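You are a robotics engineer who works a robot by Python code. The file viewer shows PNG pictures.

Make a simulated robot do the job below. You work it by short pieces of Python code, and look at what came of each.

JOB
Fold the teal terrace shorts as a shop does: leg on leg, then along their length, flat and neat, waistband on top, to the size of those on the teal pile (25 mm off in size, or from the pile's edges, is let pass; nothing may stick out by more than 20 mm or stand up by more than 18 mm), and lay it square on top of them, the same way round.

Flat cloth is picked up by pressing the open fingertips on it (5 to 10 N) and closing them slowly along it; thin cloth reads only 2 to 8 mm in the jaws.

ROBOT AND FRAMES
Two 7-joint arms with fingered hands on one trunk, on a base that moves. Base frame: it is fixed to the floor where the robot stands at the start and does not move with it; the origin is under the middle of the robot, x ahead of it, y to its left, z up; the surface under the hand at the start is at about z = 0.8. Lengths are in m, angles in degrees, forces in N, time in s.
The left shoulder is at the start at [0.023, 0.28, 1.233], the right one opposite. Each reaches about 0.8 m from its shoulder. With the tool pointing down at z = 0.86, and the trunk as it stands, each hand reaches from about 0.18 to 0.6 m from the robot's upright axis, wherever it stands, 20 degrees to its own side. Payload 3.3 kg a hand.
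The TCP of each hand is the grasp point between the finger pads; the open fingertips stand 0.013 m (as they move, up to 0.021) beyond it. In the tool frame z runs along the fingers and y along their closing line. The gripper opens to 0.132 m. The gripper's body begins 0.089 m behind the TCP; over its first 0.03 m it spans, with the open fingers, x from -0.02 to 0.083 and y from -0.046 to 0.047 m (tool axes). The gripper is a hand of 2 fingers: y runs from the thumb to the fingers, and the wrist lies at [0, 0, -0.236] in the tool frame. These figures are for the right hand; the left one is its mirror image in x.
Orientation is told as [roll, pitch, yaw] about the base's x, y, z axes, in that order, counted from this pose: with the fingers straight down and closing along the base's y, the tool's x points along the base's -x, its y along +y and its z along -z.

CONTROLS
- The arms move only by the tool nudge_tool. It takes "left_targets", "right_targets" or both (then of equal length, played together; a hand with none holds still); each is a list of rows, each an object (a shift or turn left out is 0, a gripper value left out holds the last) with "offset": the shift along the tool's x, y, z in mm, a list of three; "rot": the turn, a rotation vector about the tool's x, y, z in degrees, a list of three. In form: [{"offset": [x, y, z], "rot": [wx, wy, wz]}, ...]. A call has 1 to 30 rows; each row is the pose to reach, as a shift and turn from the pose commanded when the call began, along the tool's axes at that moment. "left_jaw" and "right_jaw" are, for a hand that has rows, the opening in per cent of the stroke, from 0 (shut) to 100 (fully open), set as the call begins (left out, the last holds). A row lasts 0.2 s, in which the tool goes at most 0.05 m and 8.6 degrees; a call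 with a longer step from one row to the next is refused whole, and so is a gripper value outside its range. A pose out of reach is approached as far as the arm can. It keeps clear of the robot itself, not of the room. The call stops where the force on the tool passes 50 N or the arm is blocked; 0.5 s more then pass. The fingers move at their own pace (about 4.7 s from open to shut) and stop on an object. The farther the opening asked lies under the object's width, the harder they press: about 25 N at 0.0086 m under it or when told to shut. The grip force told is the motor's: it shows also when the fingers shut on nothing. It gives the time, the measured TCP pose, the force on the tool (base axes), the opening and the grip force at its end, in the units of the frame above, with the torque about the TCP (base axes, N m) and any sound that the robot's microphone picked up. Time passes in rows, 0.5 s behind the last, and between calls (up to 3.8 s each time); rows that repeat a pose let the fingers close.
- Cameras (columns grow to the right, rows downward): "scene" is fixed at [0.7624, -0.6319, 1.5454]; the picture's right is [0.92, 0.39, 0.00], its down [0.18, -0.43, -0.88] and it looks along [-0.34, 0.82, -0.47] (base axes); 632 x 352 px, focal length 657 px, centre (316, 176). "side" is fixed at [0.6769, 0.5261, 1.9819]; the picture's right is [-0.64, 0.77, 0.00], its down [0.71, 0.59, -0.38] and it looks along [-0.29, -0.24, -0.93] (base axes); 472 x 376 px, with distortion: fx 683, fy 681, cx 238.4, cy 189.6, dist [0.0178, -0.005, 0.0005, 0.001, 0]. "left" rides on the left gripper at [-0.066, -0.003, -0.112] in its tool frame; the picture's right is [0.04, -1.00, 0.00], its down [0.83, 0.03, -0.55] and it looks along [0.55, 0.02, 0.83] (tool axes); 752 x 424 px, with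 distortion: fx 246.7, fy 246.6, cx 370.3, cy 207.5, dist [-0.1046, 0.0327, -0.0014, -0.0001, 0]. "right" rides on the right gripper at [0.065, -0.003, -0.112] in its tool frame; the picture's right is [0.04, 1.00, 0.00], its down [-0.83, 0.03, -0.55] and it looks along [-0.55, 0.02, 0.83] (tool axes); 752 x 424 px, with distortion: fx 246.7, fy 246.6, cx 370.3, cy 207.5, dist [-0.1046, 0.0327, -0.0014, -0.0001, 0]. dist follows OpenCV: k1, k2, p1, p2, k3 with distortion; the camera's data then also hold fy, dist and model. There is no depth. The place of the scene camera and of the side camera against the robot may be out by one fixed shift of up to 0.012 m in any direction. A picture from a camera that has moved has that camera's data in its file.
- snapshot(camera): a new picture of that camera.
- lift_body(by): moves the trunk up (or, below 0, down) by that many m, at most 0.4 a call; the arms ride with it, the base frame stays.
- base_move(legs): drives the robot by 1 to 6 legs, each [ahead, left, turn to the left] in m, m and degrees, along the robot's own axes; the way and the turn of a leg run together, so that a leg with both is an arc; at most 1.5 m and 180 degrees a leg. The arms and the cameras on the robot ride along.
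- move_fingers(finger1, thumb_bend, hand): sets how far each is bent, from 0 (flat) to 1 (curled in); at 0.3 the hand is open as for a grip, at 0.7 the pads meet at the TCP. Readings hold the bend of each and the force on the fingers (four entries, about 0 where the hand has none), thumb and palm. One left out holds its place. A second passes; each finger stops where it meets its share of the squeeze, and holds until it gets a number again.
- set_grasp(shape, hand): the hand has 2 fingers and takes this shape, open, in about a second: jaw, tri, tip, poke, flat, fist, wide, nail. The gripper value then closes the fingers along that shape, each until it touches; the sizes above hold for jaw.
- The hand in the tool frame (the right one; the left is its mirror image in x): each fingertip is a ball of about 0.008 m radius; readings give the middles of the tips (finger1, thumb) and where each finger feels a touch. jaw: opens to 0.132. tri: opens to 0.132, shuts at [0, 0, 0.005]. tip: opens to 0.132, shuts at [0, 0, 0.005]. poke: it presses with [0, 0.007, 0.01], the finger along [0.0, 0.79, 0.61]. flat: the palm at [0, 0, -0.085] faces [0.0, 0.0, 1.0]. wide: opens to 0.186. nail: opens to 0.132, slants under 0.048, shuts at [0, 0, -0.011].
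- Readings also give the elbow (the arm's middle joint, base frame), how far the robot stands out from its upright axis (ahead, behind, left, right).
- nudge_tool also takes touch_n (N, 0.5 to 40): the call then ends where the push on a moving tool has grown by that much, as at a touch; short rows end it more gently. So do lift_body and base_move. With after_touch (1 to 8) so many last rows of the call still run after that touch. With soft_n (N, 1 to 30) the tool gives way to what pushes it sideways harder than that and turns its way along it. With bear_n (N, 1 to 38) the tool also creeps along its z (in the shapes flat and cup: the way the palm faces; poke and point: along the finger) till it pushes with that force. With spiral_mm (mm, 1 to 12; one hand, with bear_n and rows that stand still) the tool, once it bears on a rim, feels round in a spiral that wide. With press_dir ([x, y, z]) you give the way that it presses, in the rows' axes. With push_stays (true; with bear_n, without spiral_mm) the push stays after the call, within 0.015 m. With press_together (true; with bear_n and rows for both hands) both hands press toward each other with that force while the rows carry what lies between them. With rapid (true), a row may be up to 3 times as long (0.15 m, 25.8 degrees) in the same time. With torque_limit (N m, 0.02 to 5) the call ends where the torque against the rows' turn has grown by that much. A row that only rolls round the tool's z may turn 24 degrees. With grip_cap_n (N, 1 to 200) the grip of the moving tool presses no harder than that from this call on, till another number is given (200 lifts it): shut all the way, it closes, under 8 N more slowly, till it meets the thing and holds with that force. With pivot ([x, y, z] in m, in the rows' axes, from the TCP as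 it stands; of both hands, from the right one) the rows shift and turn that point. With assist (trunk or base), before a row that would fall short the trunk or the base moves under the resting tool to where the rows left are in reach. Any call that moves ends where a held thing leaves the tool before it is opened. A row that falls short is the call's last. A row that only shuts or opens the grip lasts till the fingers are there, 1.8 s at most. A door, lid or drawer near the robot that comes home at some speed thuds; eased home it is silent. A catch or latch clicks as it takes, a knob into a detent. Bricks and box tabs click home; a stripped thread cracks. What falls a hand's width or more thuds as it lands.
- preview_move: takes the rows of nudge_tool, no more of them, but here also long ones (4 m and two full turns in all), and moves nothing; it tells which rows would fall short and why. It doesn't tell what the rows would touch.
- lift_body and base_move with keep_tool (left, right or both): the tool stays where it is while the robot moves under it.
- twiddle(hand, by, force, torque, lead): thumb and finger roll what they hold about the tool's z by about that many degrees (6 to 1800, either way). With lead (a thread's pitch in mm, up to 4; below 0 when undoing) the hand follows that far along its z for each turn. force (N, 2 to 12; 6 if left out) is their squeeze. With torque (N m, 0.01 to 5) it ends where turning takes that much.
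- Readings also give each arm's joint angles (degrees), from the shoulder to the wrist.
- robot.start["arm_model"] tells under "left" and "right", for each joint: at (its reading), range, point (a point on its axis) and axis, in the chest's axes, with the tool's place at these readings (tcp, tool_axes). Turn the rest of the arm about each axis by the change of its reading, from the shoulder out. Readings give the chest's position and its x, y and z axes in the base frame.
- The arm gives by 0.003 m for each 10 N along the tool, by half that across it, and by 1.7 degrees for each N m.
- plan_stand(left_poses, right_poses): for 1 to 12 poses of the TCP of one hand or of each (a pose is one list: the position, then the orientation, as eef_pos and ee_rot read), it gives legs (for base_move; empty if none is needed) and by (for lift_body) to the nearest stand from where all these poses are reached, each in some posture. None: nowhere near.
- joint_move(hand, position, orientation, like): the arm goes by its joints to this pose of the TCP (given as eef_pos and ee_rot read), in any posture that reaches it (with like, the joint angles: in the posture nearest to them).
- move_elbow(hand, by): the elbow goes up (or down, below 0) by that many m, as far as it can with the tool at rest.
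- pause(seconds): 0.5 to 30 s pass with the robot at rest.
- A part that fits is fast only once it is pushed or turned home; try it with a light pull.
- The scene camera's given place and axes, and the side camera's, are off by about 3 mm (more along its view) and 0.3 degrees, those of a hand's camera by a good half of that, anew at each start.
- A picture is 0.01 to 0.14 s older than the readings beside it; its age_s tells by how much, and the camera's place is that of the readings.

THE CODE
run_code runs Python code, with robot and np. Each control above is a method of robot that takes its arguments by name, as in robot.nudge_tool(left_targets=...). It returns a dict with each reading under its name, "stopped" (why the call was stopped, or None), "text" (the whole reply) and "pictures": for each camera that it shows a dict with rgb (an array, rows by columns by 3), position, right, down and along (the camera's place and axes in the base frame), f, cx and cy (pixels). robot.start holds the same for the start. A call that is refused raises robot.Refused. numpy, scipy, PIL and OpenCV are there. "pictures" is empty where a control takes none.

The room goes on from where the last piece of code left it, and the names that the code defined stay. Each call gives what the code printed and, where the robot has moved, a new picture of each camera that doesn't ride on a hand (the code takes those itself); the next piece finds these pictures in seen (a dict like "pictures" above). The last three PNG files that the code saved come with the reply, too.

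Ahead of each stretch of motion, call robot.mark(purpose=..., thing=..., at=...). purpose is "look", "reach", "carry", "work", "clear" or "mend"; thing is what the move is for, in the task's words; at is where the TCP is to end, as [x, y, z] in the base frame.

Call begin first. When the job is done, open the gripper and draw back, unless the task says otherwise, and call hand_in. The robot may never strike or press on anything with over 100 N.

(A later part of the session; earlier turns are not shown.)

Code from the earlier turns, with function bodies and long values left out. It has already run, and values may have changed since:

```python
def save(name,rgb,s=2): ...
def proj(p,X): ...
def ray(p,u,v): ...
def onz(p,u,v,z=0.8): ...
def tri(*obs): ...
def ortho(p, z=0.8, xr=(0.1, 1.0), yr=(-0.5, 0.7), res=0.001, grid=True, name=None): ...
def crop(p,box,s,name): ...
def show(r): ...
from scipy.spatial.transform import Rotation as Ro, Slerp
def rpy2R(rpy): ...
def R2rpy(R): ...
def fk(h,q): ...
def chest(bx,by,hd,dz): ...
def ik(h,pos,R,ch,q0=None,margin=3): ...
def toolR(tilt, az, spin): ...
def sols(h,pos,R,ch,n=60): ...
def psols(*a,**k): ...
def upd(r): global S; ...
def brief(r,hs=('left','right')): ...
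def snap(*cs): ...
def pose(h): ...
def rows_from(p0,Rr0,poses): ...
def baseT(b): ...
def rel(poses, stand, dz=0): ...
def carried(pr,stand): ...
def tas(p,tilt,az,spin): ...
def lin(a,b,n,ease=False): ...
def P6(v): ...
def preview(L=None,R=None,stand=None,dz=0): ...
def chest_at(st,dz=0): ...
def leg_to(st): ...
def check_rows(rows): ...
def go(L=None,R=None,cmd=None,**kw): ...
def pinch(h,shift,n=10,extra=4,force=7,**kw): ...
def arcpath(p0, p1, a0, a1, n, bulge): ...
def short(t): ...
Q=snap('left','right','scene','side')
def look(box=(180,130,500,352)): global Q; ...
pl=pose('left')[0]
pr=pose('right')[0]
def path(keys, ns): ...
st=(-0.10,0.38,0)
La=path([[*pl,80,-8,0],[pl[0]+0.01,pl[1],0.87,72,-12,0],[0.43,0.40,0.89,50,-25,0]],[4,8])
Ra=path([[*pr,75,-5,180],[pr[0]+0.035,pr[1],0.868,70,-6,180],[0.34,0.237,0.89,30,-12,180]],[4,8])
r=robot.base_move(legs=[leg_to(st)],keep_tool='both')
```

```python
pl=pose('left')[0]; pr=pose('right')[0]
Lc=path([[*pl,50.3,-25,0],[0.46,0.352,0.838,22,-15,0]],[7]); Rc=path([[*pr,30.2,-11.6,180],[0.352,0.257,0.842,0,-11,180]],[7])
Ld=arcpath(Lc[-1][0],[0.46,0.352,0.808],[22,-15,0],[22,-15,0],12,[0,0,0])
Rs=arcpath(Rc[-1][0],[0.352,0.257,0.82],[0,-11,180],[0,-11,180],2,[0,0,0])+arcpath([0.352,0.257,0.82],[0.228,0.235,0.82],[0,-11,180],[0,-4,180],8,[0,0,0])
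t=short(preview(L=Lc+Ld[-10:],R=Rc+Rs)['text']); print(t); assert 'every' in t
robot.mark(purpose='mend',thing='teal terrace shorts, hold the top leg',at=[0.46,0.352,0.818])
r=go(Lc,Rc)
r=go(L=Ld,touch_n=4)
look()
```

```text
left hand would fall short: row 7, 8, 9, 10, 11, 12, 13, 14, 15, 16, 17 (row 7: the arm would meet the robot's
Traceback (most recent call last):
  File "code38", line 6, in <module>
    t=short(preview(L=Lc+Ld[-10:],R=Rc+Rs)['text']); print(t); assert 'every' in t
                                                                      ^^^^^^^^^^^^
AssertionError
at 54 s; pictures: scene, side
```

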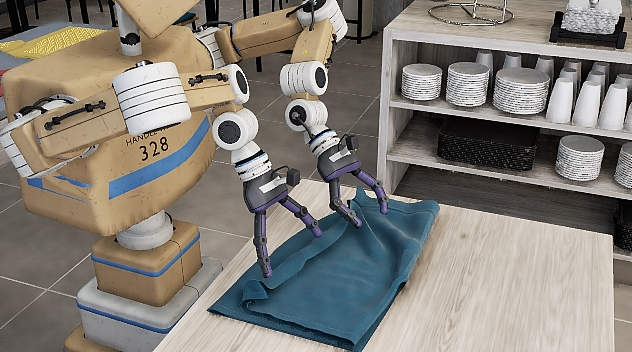

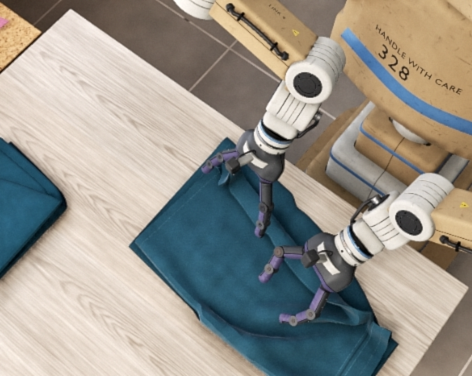

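```python
for Lk in [[0.465,0.35,30,-60],[0.465,0.36,30,-45],[0.47,0.37,25,-35],[0.465,0.33,35,-70]]:
    Lc=path([[*pl,50.3,-25,0],[Lk[0],Lk[1],0.838,Lk[2],Lk[3],0]],[7])
    Ld=arcpath(Lc[-1][0],[Lk[0],Lk[1],0.808],[Lk[2],Lk[3],0],[Lk[2],Lk[3],0],12,[0,0,0])
    print(Lk,preview(L=Lc+Ld[-10:],R=Rc+Rs)['text'].split('fingertips')[0])
```

```text
[0.465, 0.35, 30, -60] every row is in reach
left 
[0.465, 0.36, 30, -45] every row is in reach
left 
[0.47, 0.37, 25, -35] every row is in reach
left 
[0.465, 0.33, 35, -70] every row is in reach
left
at 54 s; pictures: scene, side
```

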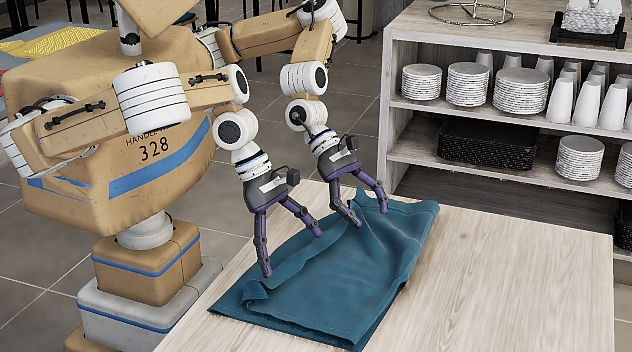

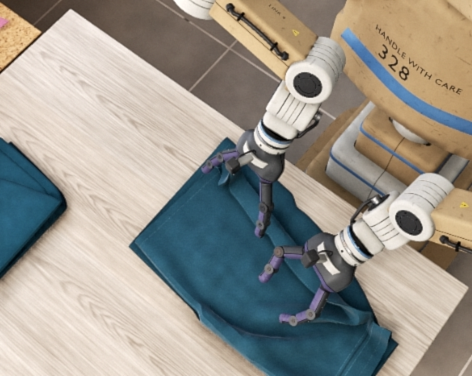

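```python
Lk=[0.462,0.35,30,-50]
Lc=path([[*pl,50.3,-25,0],[Lk[0],Lk[1],0.838,Lk[2],Lk[3],0]],[7])
Ld=arcpath(Lc[-1][0],[Lk[0],Lk[1],0.808],[Lk[2],Lk[3],0],[Lk[2],Lk[3],0],12,[0,0,0])
t=short(preview(L=Lc+Ld[-10:],R=Rc+Rs)['text']); print(t); assert 'every' in t
robot.mark(purpose='mend',thing='teal terrace shorts, hold the top leg',at=[0.462,0.35,0.818])
r=go(Lc,Rc)
r=go(L=Ld,touch_n=4)
look()
```

```text
every row is in reach
t 56.3 stopped None base [-0.1011, 0.3755, 0.4] chest [-0.0824, 0.3788, 1.085]
  left [0.4631, 0.3479, 0.8376] [0.0, -30.1, -50.1] F [-0.3, -0.3, -0.1] gap 0.0561 grip 0.1 q [108.9, -6.1, -120.2, 59.0, -39.2, 17.2, -152.0] elb [0.212, 0.606, 1.145] tips [[0.0002, 0.036, 0.0047], [-0.0006, -0.0371, 0.0061]]
  right [0.3524, 0.2558, 0.8415] [0.1, 0.1, 169.1] F [-0.3, 0.0, 0.4] gap 0.132 grip 0.0 q [118.1, 3.9, -118.6, 78.3, -68.6, 28.7, -95.0] elb [0.206, 0.105, 1.192] tips [[-0.0001, 0.0742, 0.0047], [-0.0006, -0.0754, 0.0049]]
t 59.0 stopped stopped in row 11 (left hand): the force on the tool changed by as much as was asked; the commanded pose now lies on the row's line, as far along as the tool got base [-0.1011, 0.3755, 0.4] chest [-0.0827, 0.3789, 1.085]
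  left [0.4623, 0.351, 0.8177] [0.0, -30.1, -50.1] F [-0.4, -0.2, 1.7] gap 0.0559 grip 0.1 q [106.6, -5.7, -121.1, 59.3, -37.7, 15.3, -152.4] elb [0.215, 0.608, 1.134] tips [[0.0002, 0.036, 0.0047], [0.0006, -0.0357, 0.0046]]
  right [0.3524, 0.2559, 0.8413] [0.1, 0.0, 169.0] F [-0.2, 0.1, 0.2] gap 0.132 grip 0.0 q [118.1, 3.9, -118.7, 78.2, -68.6, 28.7, -95.1] elb [0.206, 0.106, 1.192] tips [[-0.0001, 0.0742, 0.0047], [-0.0006, -0.0754, 0.0049]]
at 59 s; pictures: scene, side, a.png, o_side.png, lr.png
```

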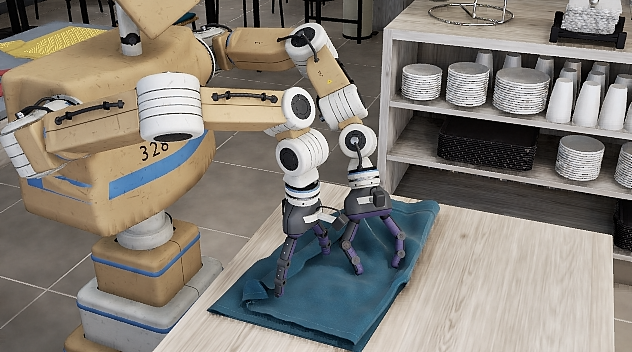

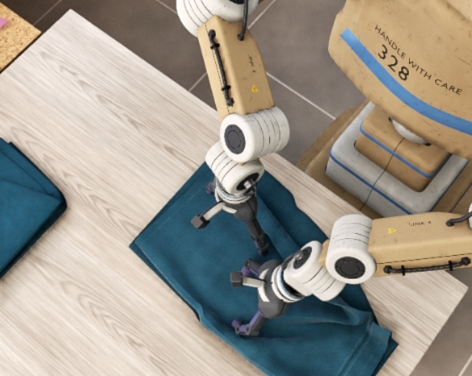

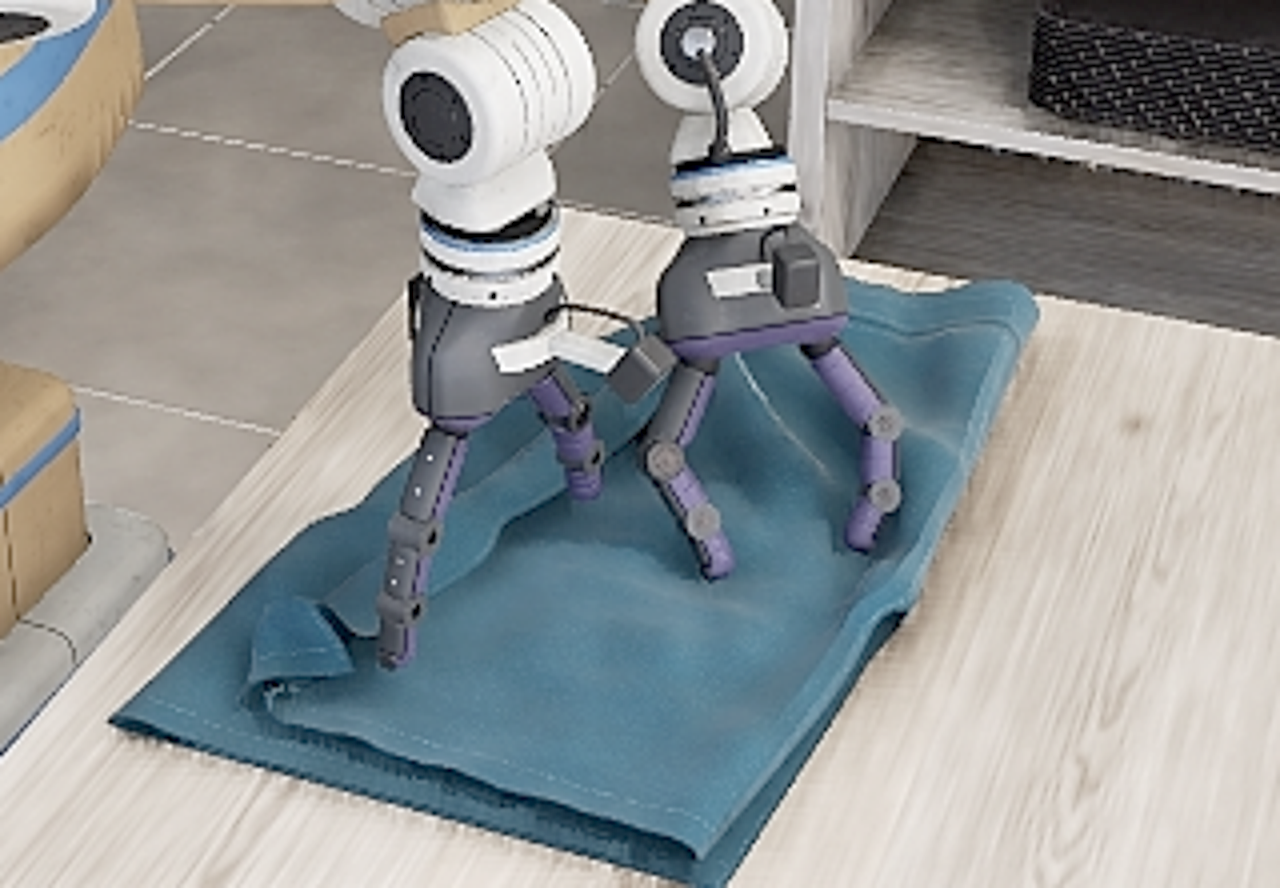

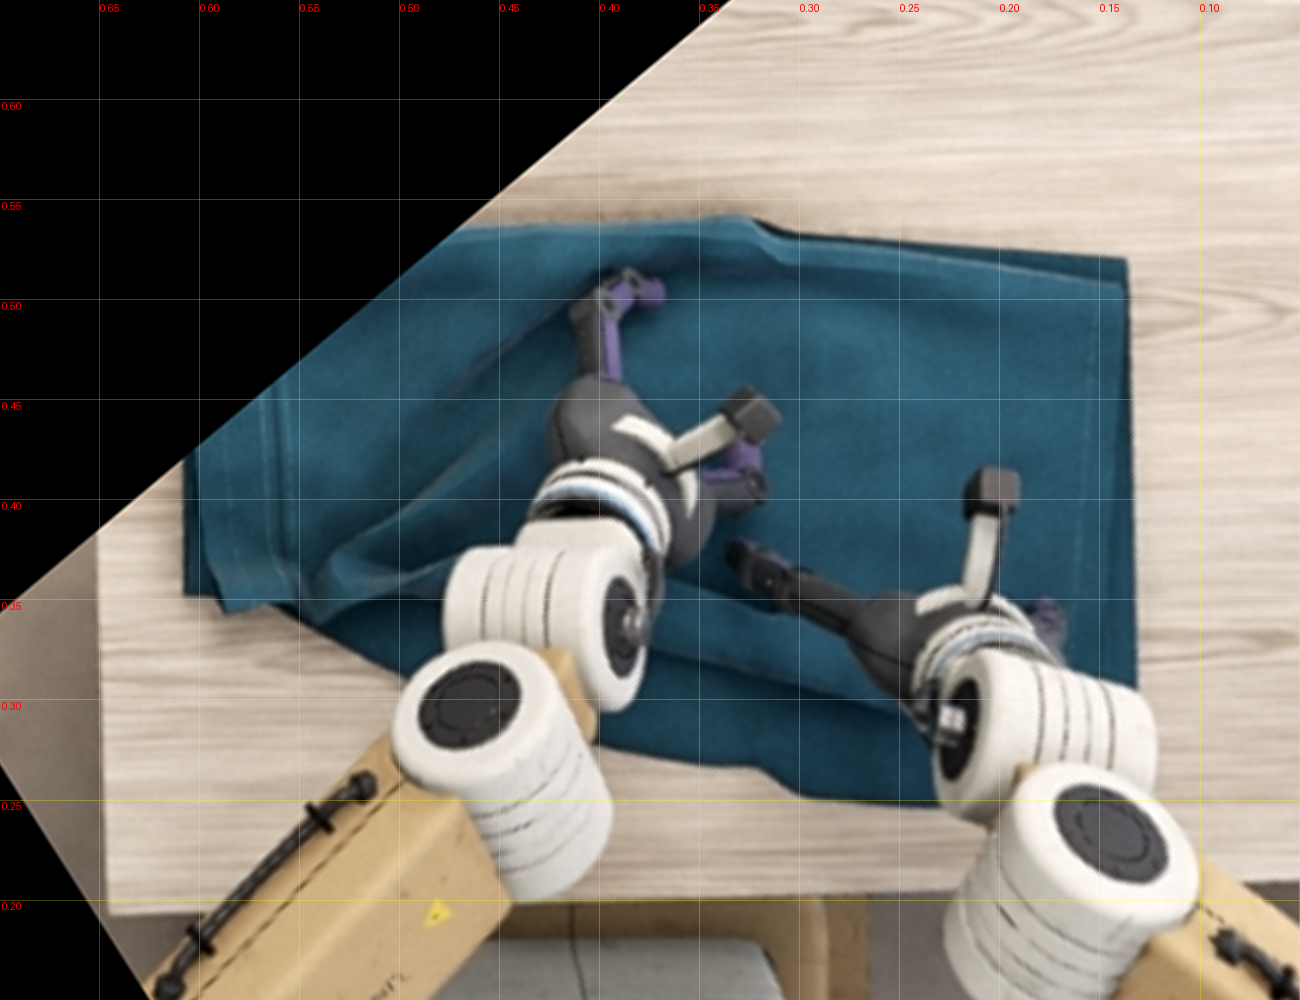

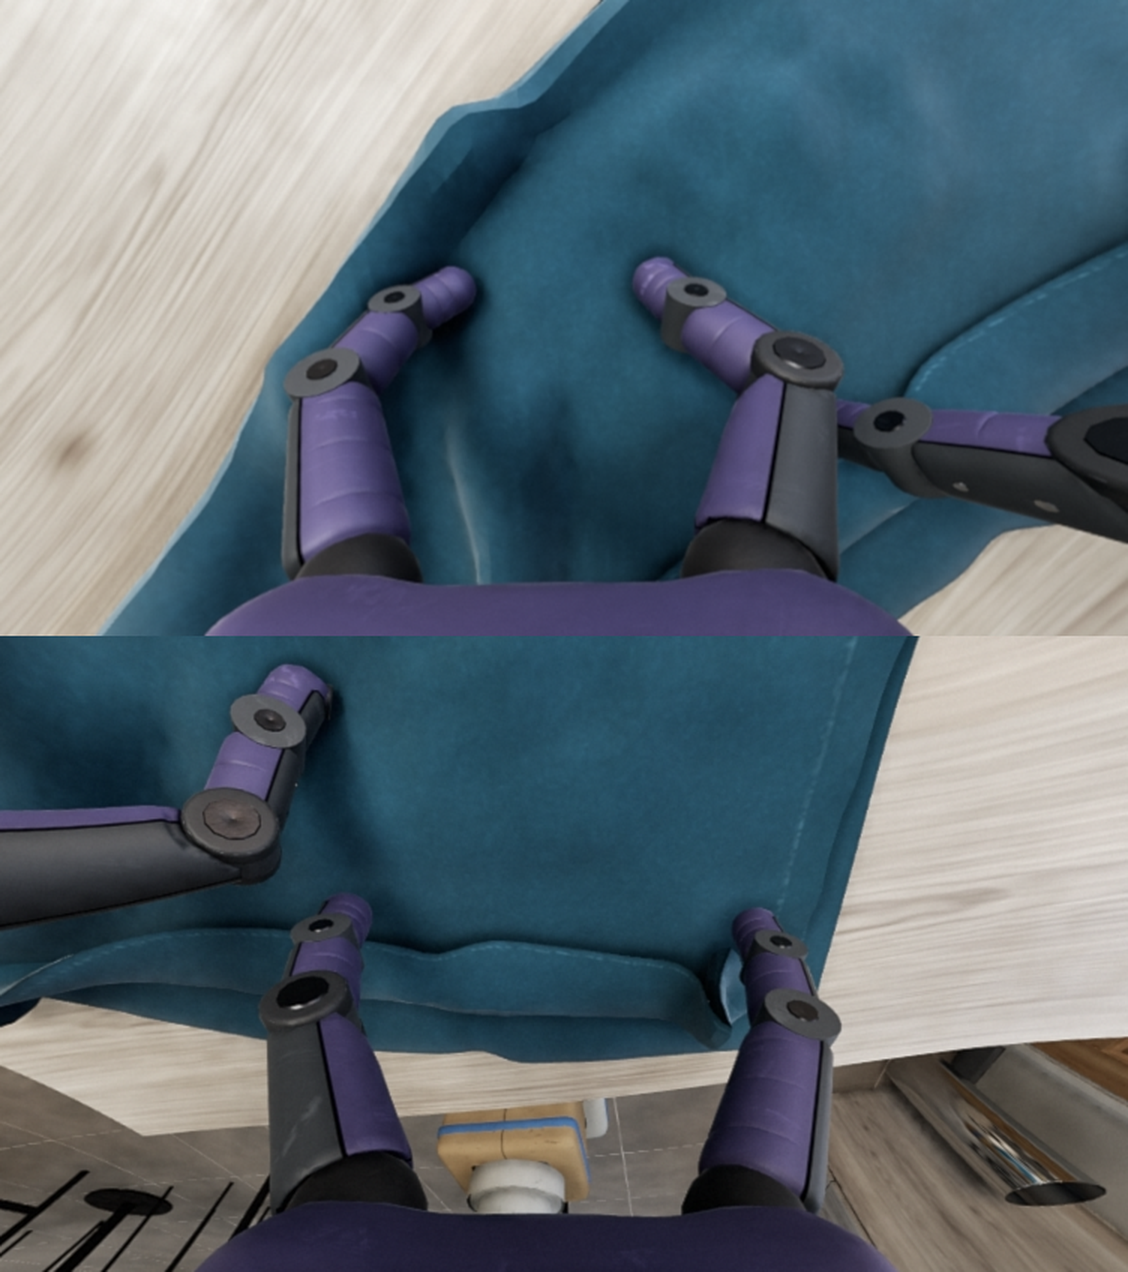

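```python
pr=pose('right')[0]
Rs=path([[*pr,0,-11,180],[0.351,0.257,0.8215,0,-11,180],[0.31,0.252,0.8215,0,-9,180],[0.262,0.243,0.823,0,-6,180],[0.222,0.236,0.832,0,-4,180],[0.21,0.234,0.86,0,-4,180]],[4,5,6,5,3])
t=short(preview(R=Rs)['text']); print(t); assert 'every' in t
robot.mark(purpose='mend',thing='teal terrace shorts, stroke out the turned-back edge',at=[0.21,0.234,0.86])
r=go(R=Rs); look()
```

```text
every row is in reach
t 64.7 stopped None base [-0.1011, 0.3755, 0.4] chest [-0.0832, 0.3786, 1.0851]
  left [0.4623, 0.3509, 0.8178] [0.1, -30.1, -50.1] F [-0.3, 0.0, 1.9] gap 0.0552 grip 0.2 q [106.6, -5.7, -121.2, 59.2, -37.7, 15.3, -152.5] elb [0.214, 0.608, 1.134] tips [[0.0002, 0.036, 0.0047], [0.0006, -0.0357, 0.0046]]
  right [0.2099, 0.2344, 0.8596] [0.0, 0.1, 175.8] F [-0.3, -0.3, 0.1] gap 0.132 grip 0.0 q [123.2, 18.2, -104.5, 124.3, -70.2, 19.8, -69.4] elb [0.186, 0.036, 1.218] tips [[-0.0001, 0.0742, 0.0047], [-0.0006, -0.0754, 0.0049]]
at 65 s; pictures: scene, side, a.png, o_side.png, lr.png
```

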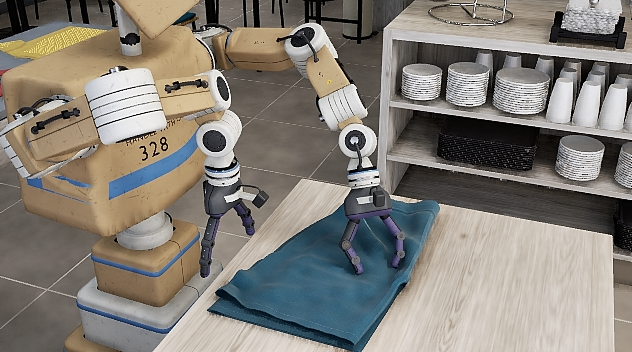

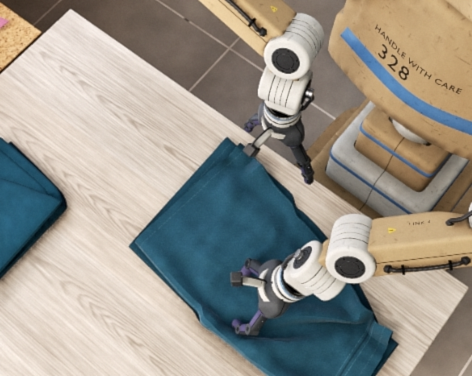

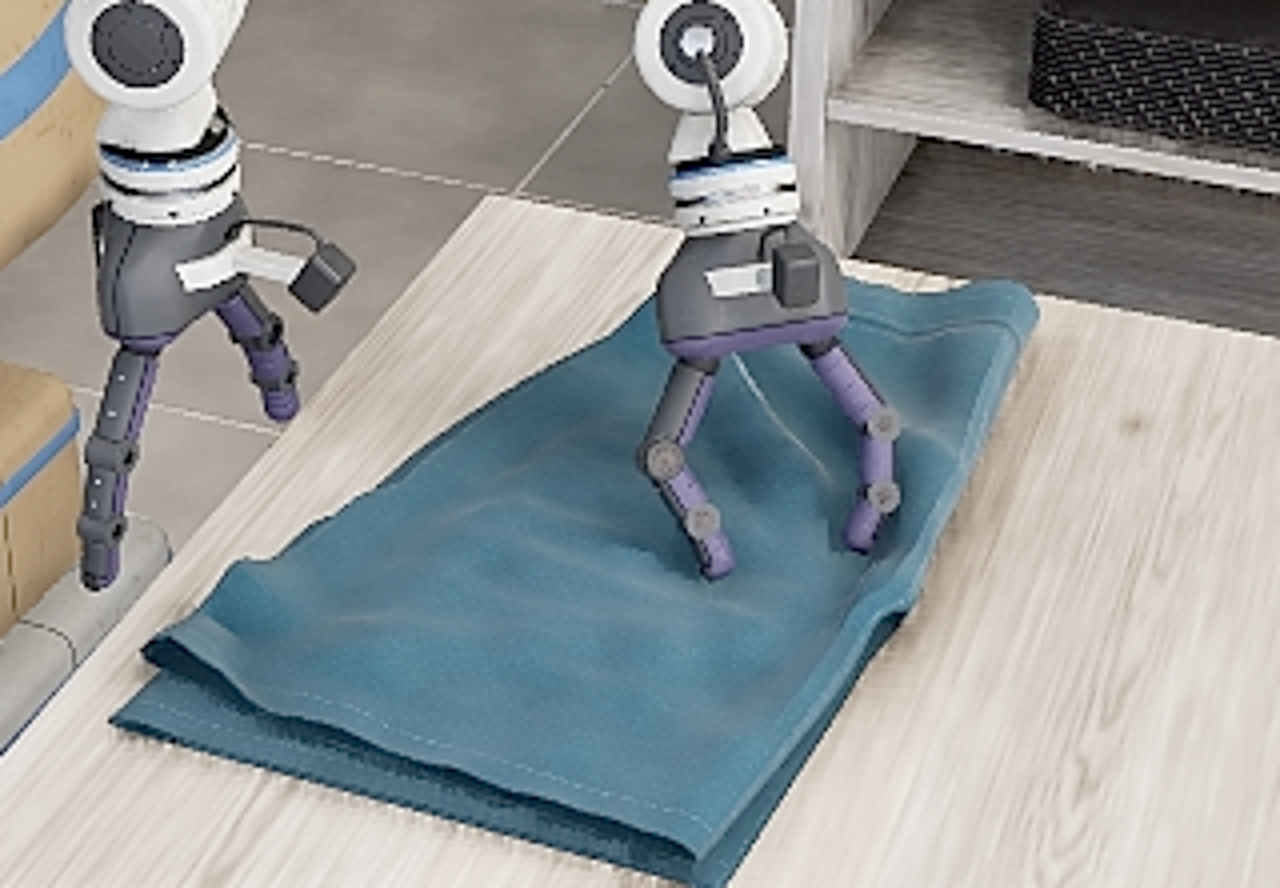

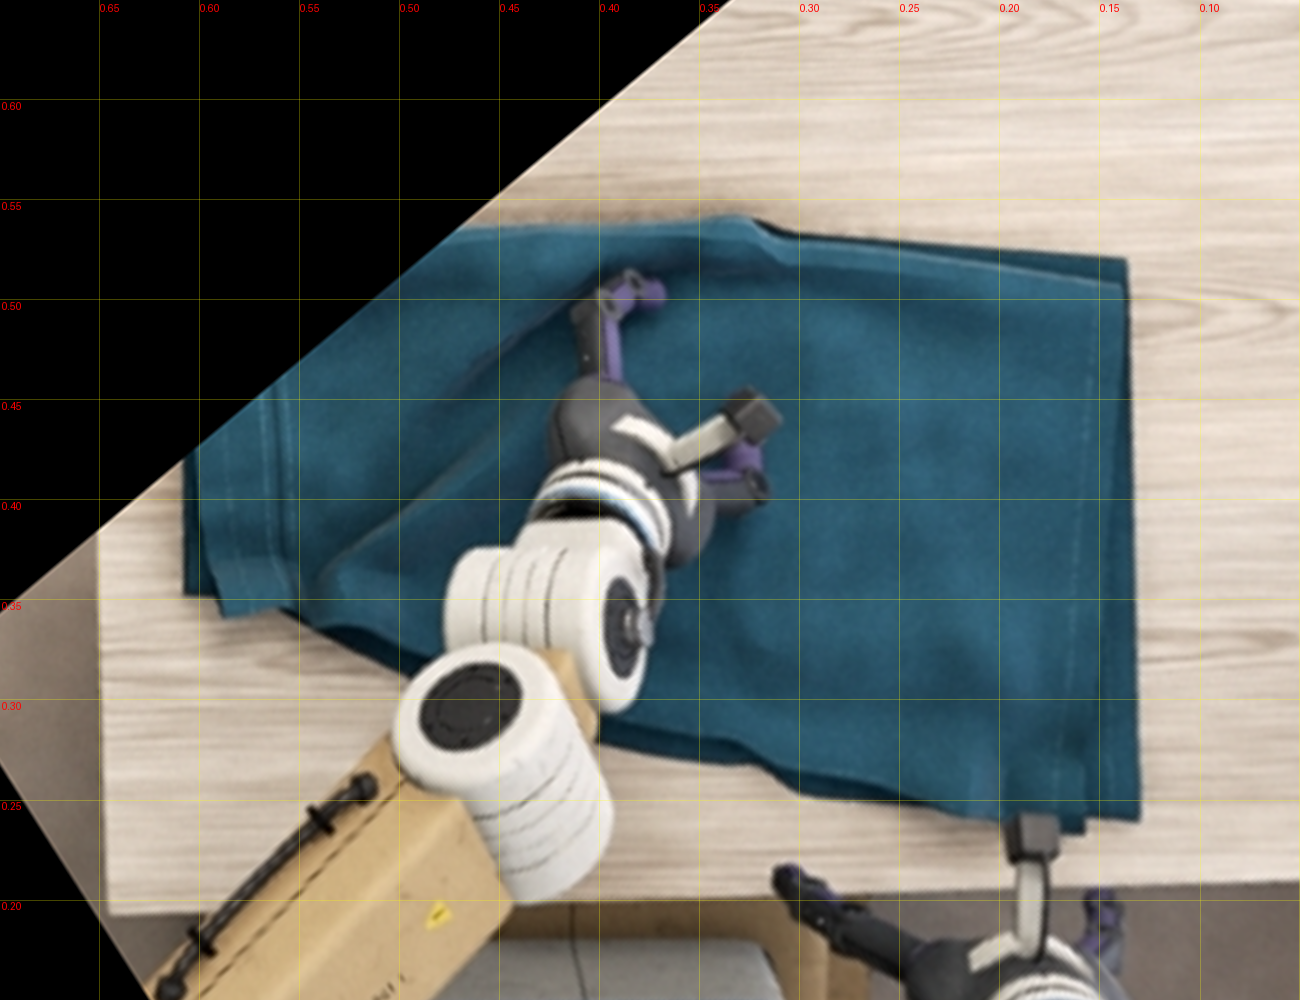

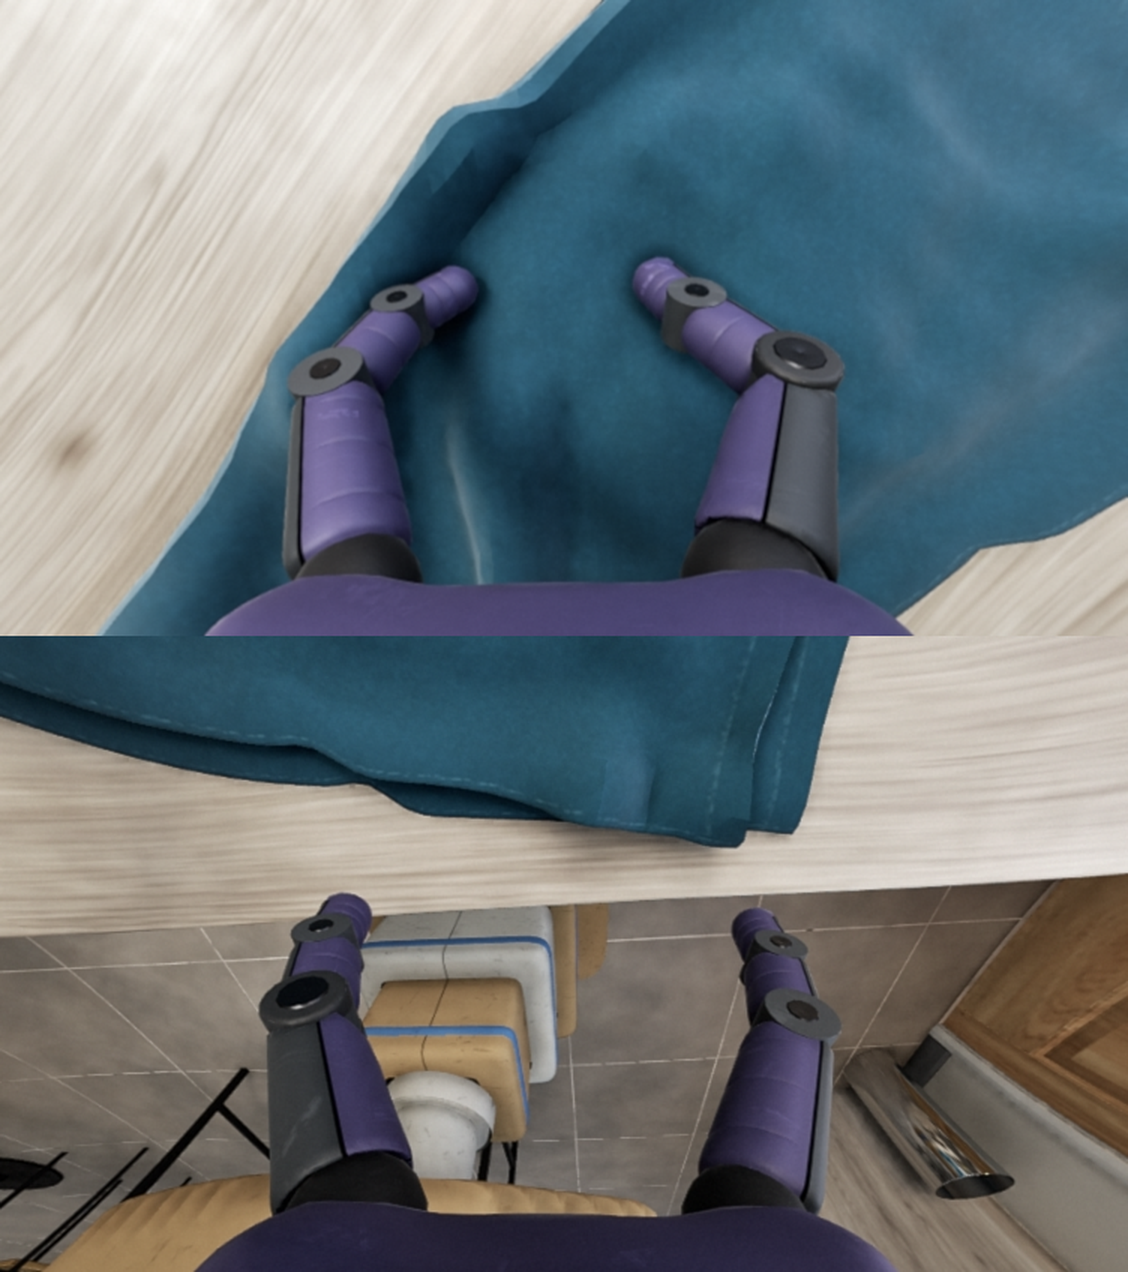

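```python
pr=pose('right')[0]
Ra=path([[*pr,0,-4,180],[0.25,0.25,0.862,0,0,130],[0.283,0.262,0.835,0,0,90],[0.283,0.25,0.821,0,0,90]],[7,7,3])
Rs=path([[0.283,0.25,0.821,0,0,90],[0.283,0.21,0.8205,0,0,90],[0.284,0.147,0.8205,0,0,90]],[5,8])
t=short(preview(R=Ra+Rs)['text']); print(t); assert 'every' in t
robot.mark(purpose='mend',thing='teal terrace shorts, smooth the hem corner',at=[0.284,0.147,0.82])
r=go(R=Ra+Rs,right_jaw=42); look()
```

```text
every row is in reach
t 71.4 stopped None base [-0.1011, 0.3755, 0.4] chest [-0.083, 0.3781, 1.0844]
  left [0.4623, 0.3504, 0.8176] [0.1, -30.0, -50.1] F [-0.6, 0.3, 2.0] gap 0.0554 grip 0.0 q [106.7, -5.7, -121.1, 59.3, -37.8, 15.3, -152.4] elb [0.215, 0.608, 1.133] tips [[-0.0001, 0.0349, 0.0052], [-0.0002, -0.036, 0.0038]]
  right [0.2838, 0.1472, 0.8204] [0.0, 0.0, 90.1] F [-0.3, -0.1, 0.6] gap 0.0554 grip 0.0 q [120.5, 29.1, -118.7, 110.9, -67.8, 16.1, -10.7] elb [0.179, -0.02, 1.191] tips [[0.0006, 0.0363, 0.0052], [-0.0002, -0.0363, 0.0052]]
at 71 s; pictures: scene, side, a.png, o_side.png, lr.png
```

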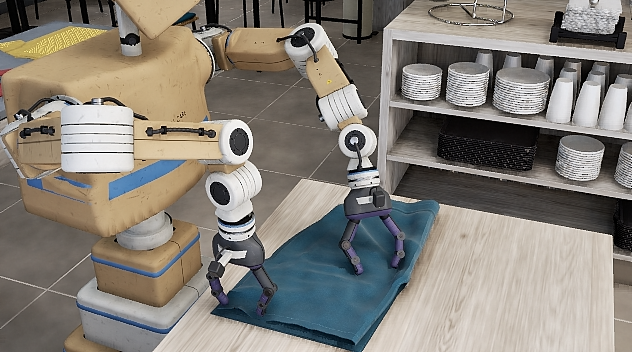

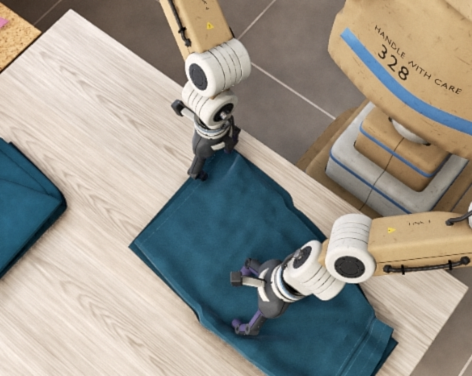

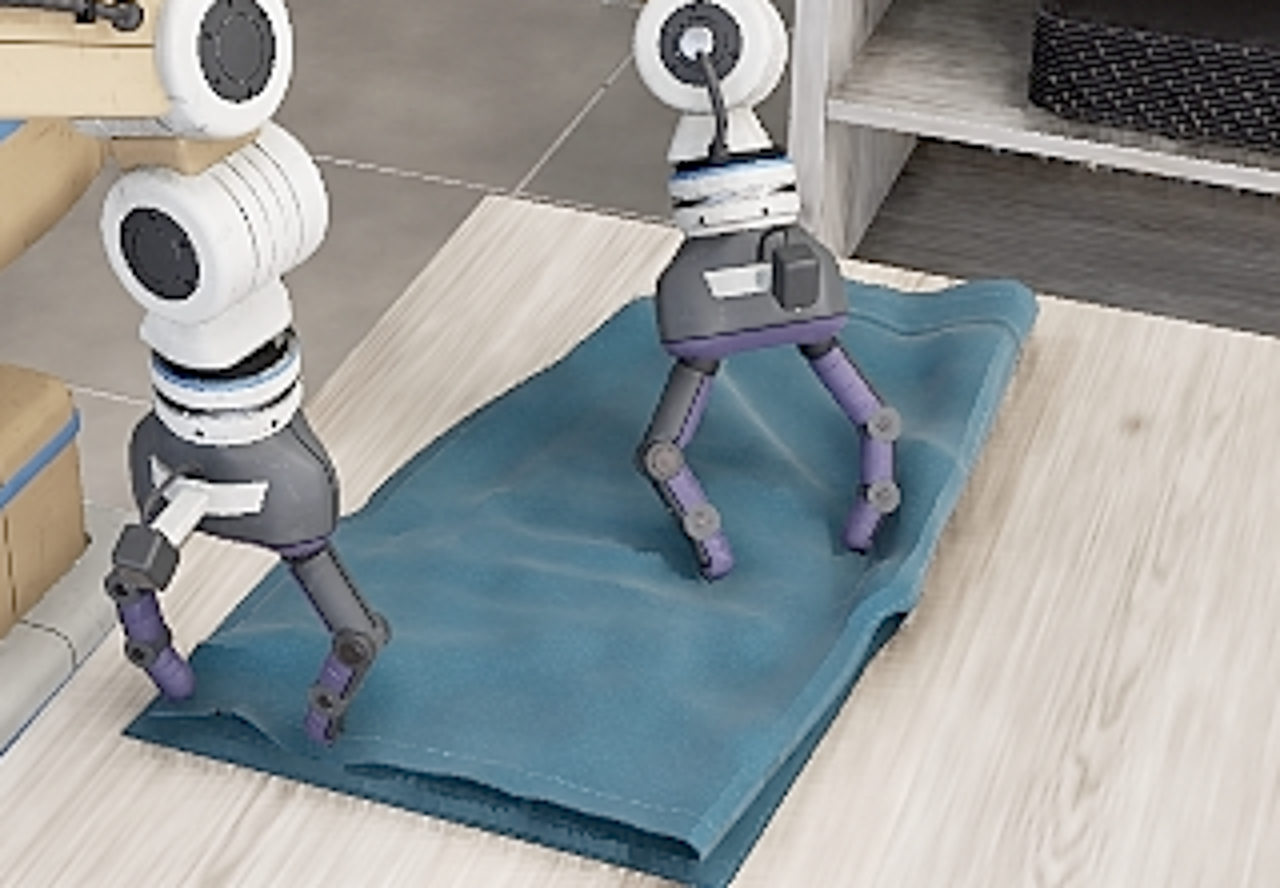

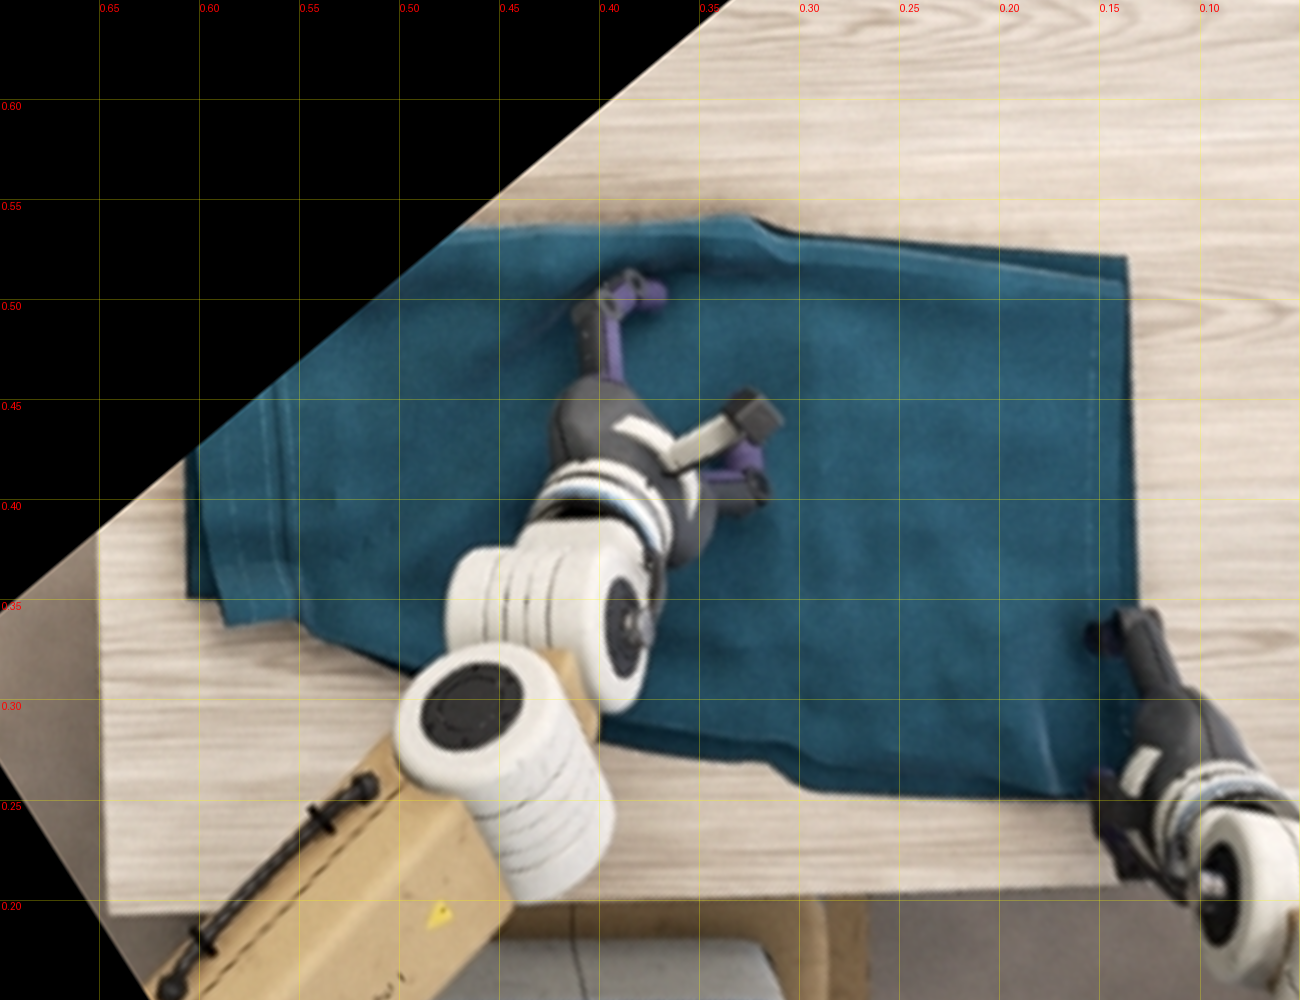

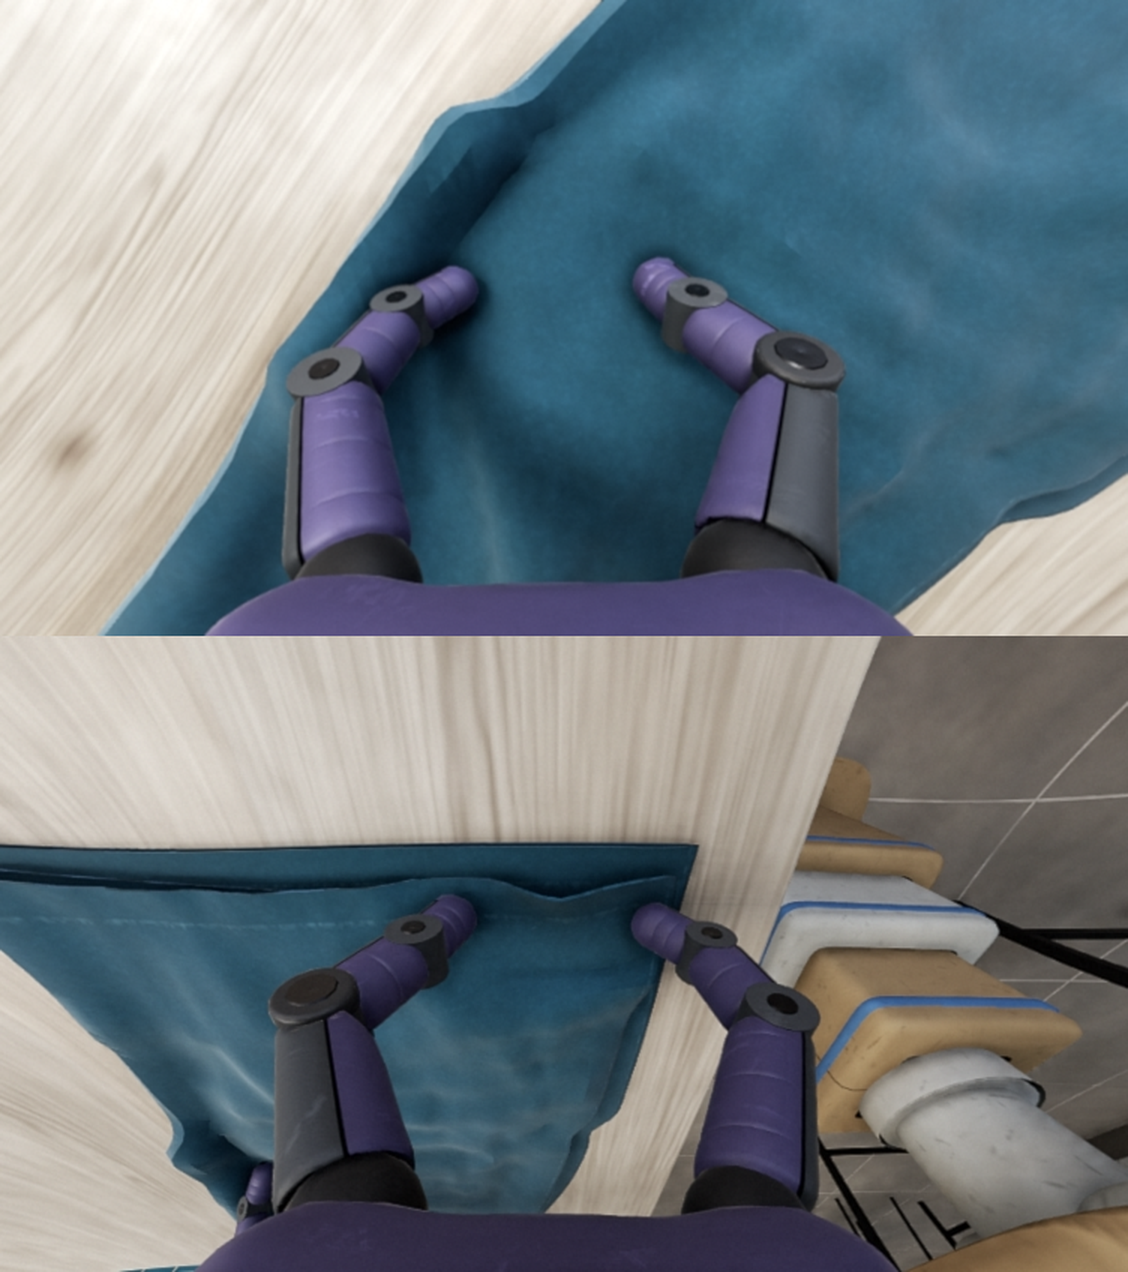

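```python
pl=pose('left')[0]; pr=pose('right')[0]
def RX(a): return Ro.from_euler('x',a,degrees=True).as_matrix()
def fold2(keys,ns,xL,xR,RL,RR):
    # keys: y, z, roll about x
    from scipy.interpolate import PchipInterpolator
    t=np.r_[0,np.cumsum(ns)]; f=PchipInterpolator(t,np.array(keys,float)); L=[];R=[]
    for i in range(1,t[-1]+1):
        y,z,a=f(i); L.append((np.array([xL,y,z]),RX(a)@RL)); R.append((np.array([xR,y,z]),RX(a)@RR))
    return L,R
def full(t): return ' | '.join(s[:170] for s in t.split('\n') if 'fingertips' not in s)
for (tl,al,tr,ar) in [(30,-20,48,20),(35,-25,50,25)]:
  RL=toolR(tl,al,0); RR=toolR(tr,ar,180)
  for st in [(-0.101,0.3755,0.4),(-0.10,0.45,0),(-0.10,0.5,0),(-0.10,0.5,-8)]:
    La=path([[*pl,30,-50,0],[0.47,0.40,0.87,30,-40,0],[0.492,0.585,0.87,tl,al,0],[0.492,0.585,0.815,tl,al,0]],[2,4,1])
    Ra=path([[*pr,0,0,90],[0.29,0.2,0.87,10,5,110],[0.362,0.585,0.87,tr,ar,180],[0.362,0.585,0.815,tr,ar,180]],[2,4,1])
    Lb,Rb=fold2([[0.56,0.815,0],[0.47,0.96,0]],[3],0.485,0.37,RL,RR)
    print((tl,al,tr,ar),st,full(preview(L=La[:2]+rel(La[2:]+Lb,st),R=Ra[:2]+rel(Ra[2:]+Rb,st))['text']))
```

```text
(30, -20, 48, 20) (-0.101, 0.3755, 0.4) right hand would fall short: row 5, 6, 7, 8, 9, 10 (row 5: the arm would meet the robot's body; short by 0.111 m and 24.0 degrees; the last pose is in reach with the trun
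(30, -20, 48, 20) (-0.1, 0.45, 0) right hand would fall short: row 5, 6, 7, 8 (row 5: the arm would meet the robot's body; short by 0.027 m and 6.0 degrees; another posture of the arm reaches the last pos
(30, -20, 48, 20) (-0.1, 0.5, 0) left hand would fall short: row 3, 10 (row 3: the arm would meet the robot's body; short by 0.003 m and 0.0 degrees; the last pose is in reach with the trunk moved by 0.1 | right hand would fall short: row 6 (row 6: the arm would meet the robot's body; short by 0.018 m and 4.0 degrees; another posture of the arm reaches the last pose; with a
(30, -20, 48, 20) (-0.1, 0.5, -8) right hand would fall short: row 5, 6, 7 (row 5: the arm would meet the robot's body; short by 0.01 m and 2.0 degrees; another posture of the arm reaches the last pose; w
(35, -25, 50, 25) (-0.101, 0.3755, 0.4) right hand would fall short: row 5, 6, 7, 8, 9 (row 5: the arm would meet the robot's body; short by 0.102 m and 23.0 degrees; the last pose is in reach with the trunk mo
(35, -25, 50, 25) (-0.1, 0.45, 0) right hand would fall short: row 6 (row 6: the arm would meet the robot's body; short by 0.054 m and 12.0 degrees; another posture of the arm reaches the last pose; with 
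(35, -25, 50, 25) (-0.1, 0.5, 0) every row is in reach
(35, -25, 50, 25) (-0.1, 0.5, -8) right hand would fall short: row 6 (row 6: the arm would meet the robot's body; short by 0.035 m and 8.0 degrees; another posture of the arm reaches the last pose; with a
at 71 s; pictures: scene, side
```

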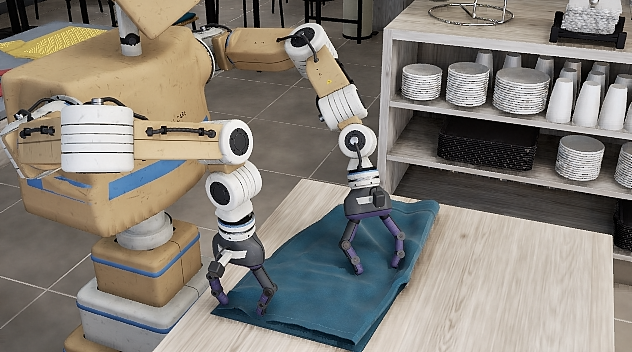

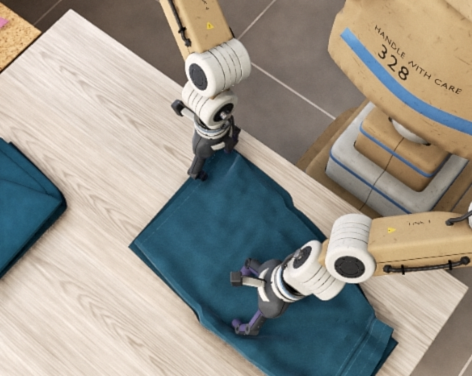

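```python
for (tl,al,tr,ar) in [(35,-25,50,25),(42,-25,50,25),(42,-20,55,30),(35,-20,40,30),(45,-30,45,30)]:
  RL=toolR(tl,al,0); RR=toolR(tr,ar,180)
  for st in [(-0.10,0.52,0),(-0.10,0.55,0),(-0.10,0.54,-7)]:
    st2=(st[0],st[1]-0.27,st[2])
    La=rel(path([[0.48,0.55,0.87,32,-40,0],[0.492,0.585,0.87,tl,al,0],[0.492,0.585,0.815,tl,al,0]],[6,1]),st)
    Ra=rel(path([[0.30,0.33,0.87,10,5,110],[0.362,0.585,0.87,tr,ar,180],[0.362,0.585,0.815,tr,ar,180]],[6,1]),st)
    Lb,Rb=fold2([[0.56,0.815,0],[0.508,0.93,10]],[4],0.485,0.37,RL,RR)
    Lc,Rc=fold2([[0.238,0.93,10],[0.125,0.84,32]],[6],0.485,0.37,RL,RR)
    print((tl,al,tr,ar),st,full(preview(L=La+rel(Lb,st)+rel(Lc,st2),R=Ra+rel(Rb,st)+rel(Rc,st2))['text']))
```

```text
(35, -25, 50, 25) (-0.1, 0.52, 0) left hand would fall short: row 11, 12, 13, 14, 15, 16, 17 (row 11: the arm would meet the robot's body; short by 0.017 m and 1.0 degrees; no clear posture reaches the la
(35, -25, 50, 25) (-0.1, 0.55, 0) left hand would fall short: row 10, 11, 12, 13, 14, 15, 16, 17 (row 10: the arm would meet the robot's body; short by 0.017 m and 1.0 degrees; no clear posture reaches th
(35, -25, 50, 25) (-0.1, 0.54, -7) left hand would fall short: row 12, 13, 14, 15, 16, 17 (row 12: the arm would meet the robot's body; short by 0.014 m and 2.0 degrees; no clear posture reaches the last p
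(42, -25, 50, 25) (-0.1, 0.52, 0) left hand would fall short: row 12, 13, 14, 15, 16, 17 (row 12: the arm would meet the robot's body; short by 0.012 m and 2.0 degrees; no clear posture reaches the last p
(42, -25, 50, 25) (-0.1, 0.55, 0) left hand would fall short: row 11, 12, 13, 14, 15, 16, 17 (row 11: the arm would meet the robot's body; short by 0.013 m and 1.0 degrees; no clear posture reaches the la
(42, -25, 50, 25) (-0.1, 0.54, -7) left hand would fall short: row 13, 14, 15, 16, 17 (row 13: the arm would meet the robot's body; short by 0.017 m and 3.0 degrees; no clear posture reaches the last pose 
(42, -20, 55, 30) (-0.1, 0.52, 0) left hand would fall short: row 12, 13, 14, 15, 16, 17 (row 12: the arm would meet the robot's body; short by 0.021 m and 3.0 degrees; no clear posture reaches the last p
(42, -20, 55, 30) (-0.1, 0.55, 0) left hand would fall short: row 11, 12, 13, 14, 15, 16, 17 (row 11: the arm would meet the robot's body; short by 0.029 m and 2.0 degrees; no clear posture reaches the la
(42, -20, 55, 30) (-0.1, 0.54, -7) left hand would fall short: row 12, 13, 14, 15, 16, 17 (row 12: the arm would meet the robot's body; short by 0.003 m and 0.0 degrees; no clear posture reaches the last p
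(35, -20, 40, 30) (-0.1, 0.52, 0) left hand would fall short: row 11, 12, 13, 14, 15, 16, 17 (row 11: the arm would meet the robot's body; short by 0.028 m and 2.0 degrees; no clear posture reaches the la
(35, -20, 40, 30) (-0.1, 0.55, 0) left hand would fall short: row 10, 11, 12, 13, 14, 15, 16, 17 (row 10: the arm would meet the robot's body; short by 0.029 m and 2.0 degrees; no clear posture reaches th
(35, -20, 40, 30) (-0.1, 0.54, -7) left hand would fall short: row 12, 13, 14, 15, 16, 17 (row 12: the arm would meet the robot's body; short by 0.021 m and 3.0 degrees; no clear posture reaches the last p
(45, -30, 45, 30) (-0.1, 0.52, 0) left hand would fall short: row 13, 14, 15, 16, 17 (row 13: the arm would meet the robot's body; short by 0.018 m and 3.0 degrees; no clear posture reaches the last pose 
(45, -30, 45, 30) (-0.1, 0.55, 0) left hand would fall short: row 12, 13, 14, 15, 16, 17 (row 12: the arm would meet the robot's body; short by 0.015 m and 2.0 degrees; no clear posture reaches the last p
(45, -30, 45, 30) (-0.1, 0.54, -7) left hand would fall short: row 14, 15, 16, 17 (row 14: the arm would meet the robot's body; short by 0.023 m and 3.0 degrees; no clear posture reaches the last pose from
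at 71 s; pictures: scene, side
```

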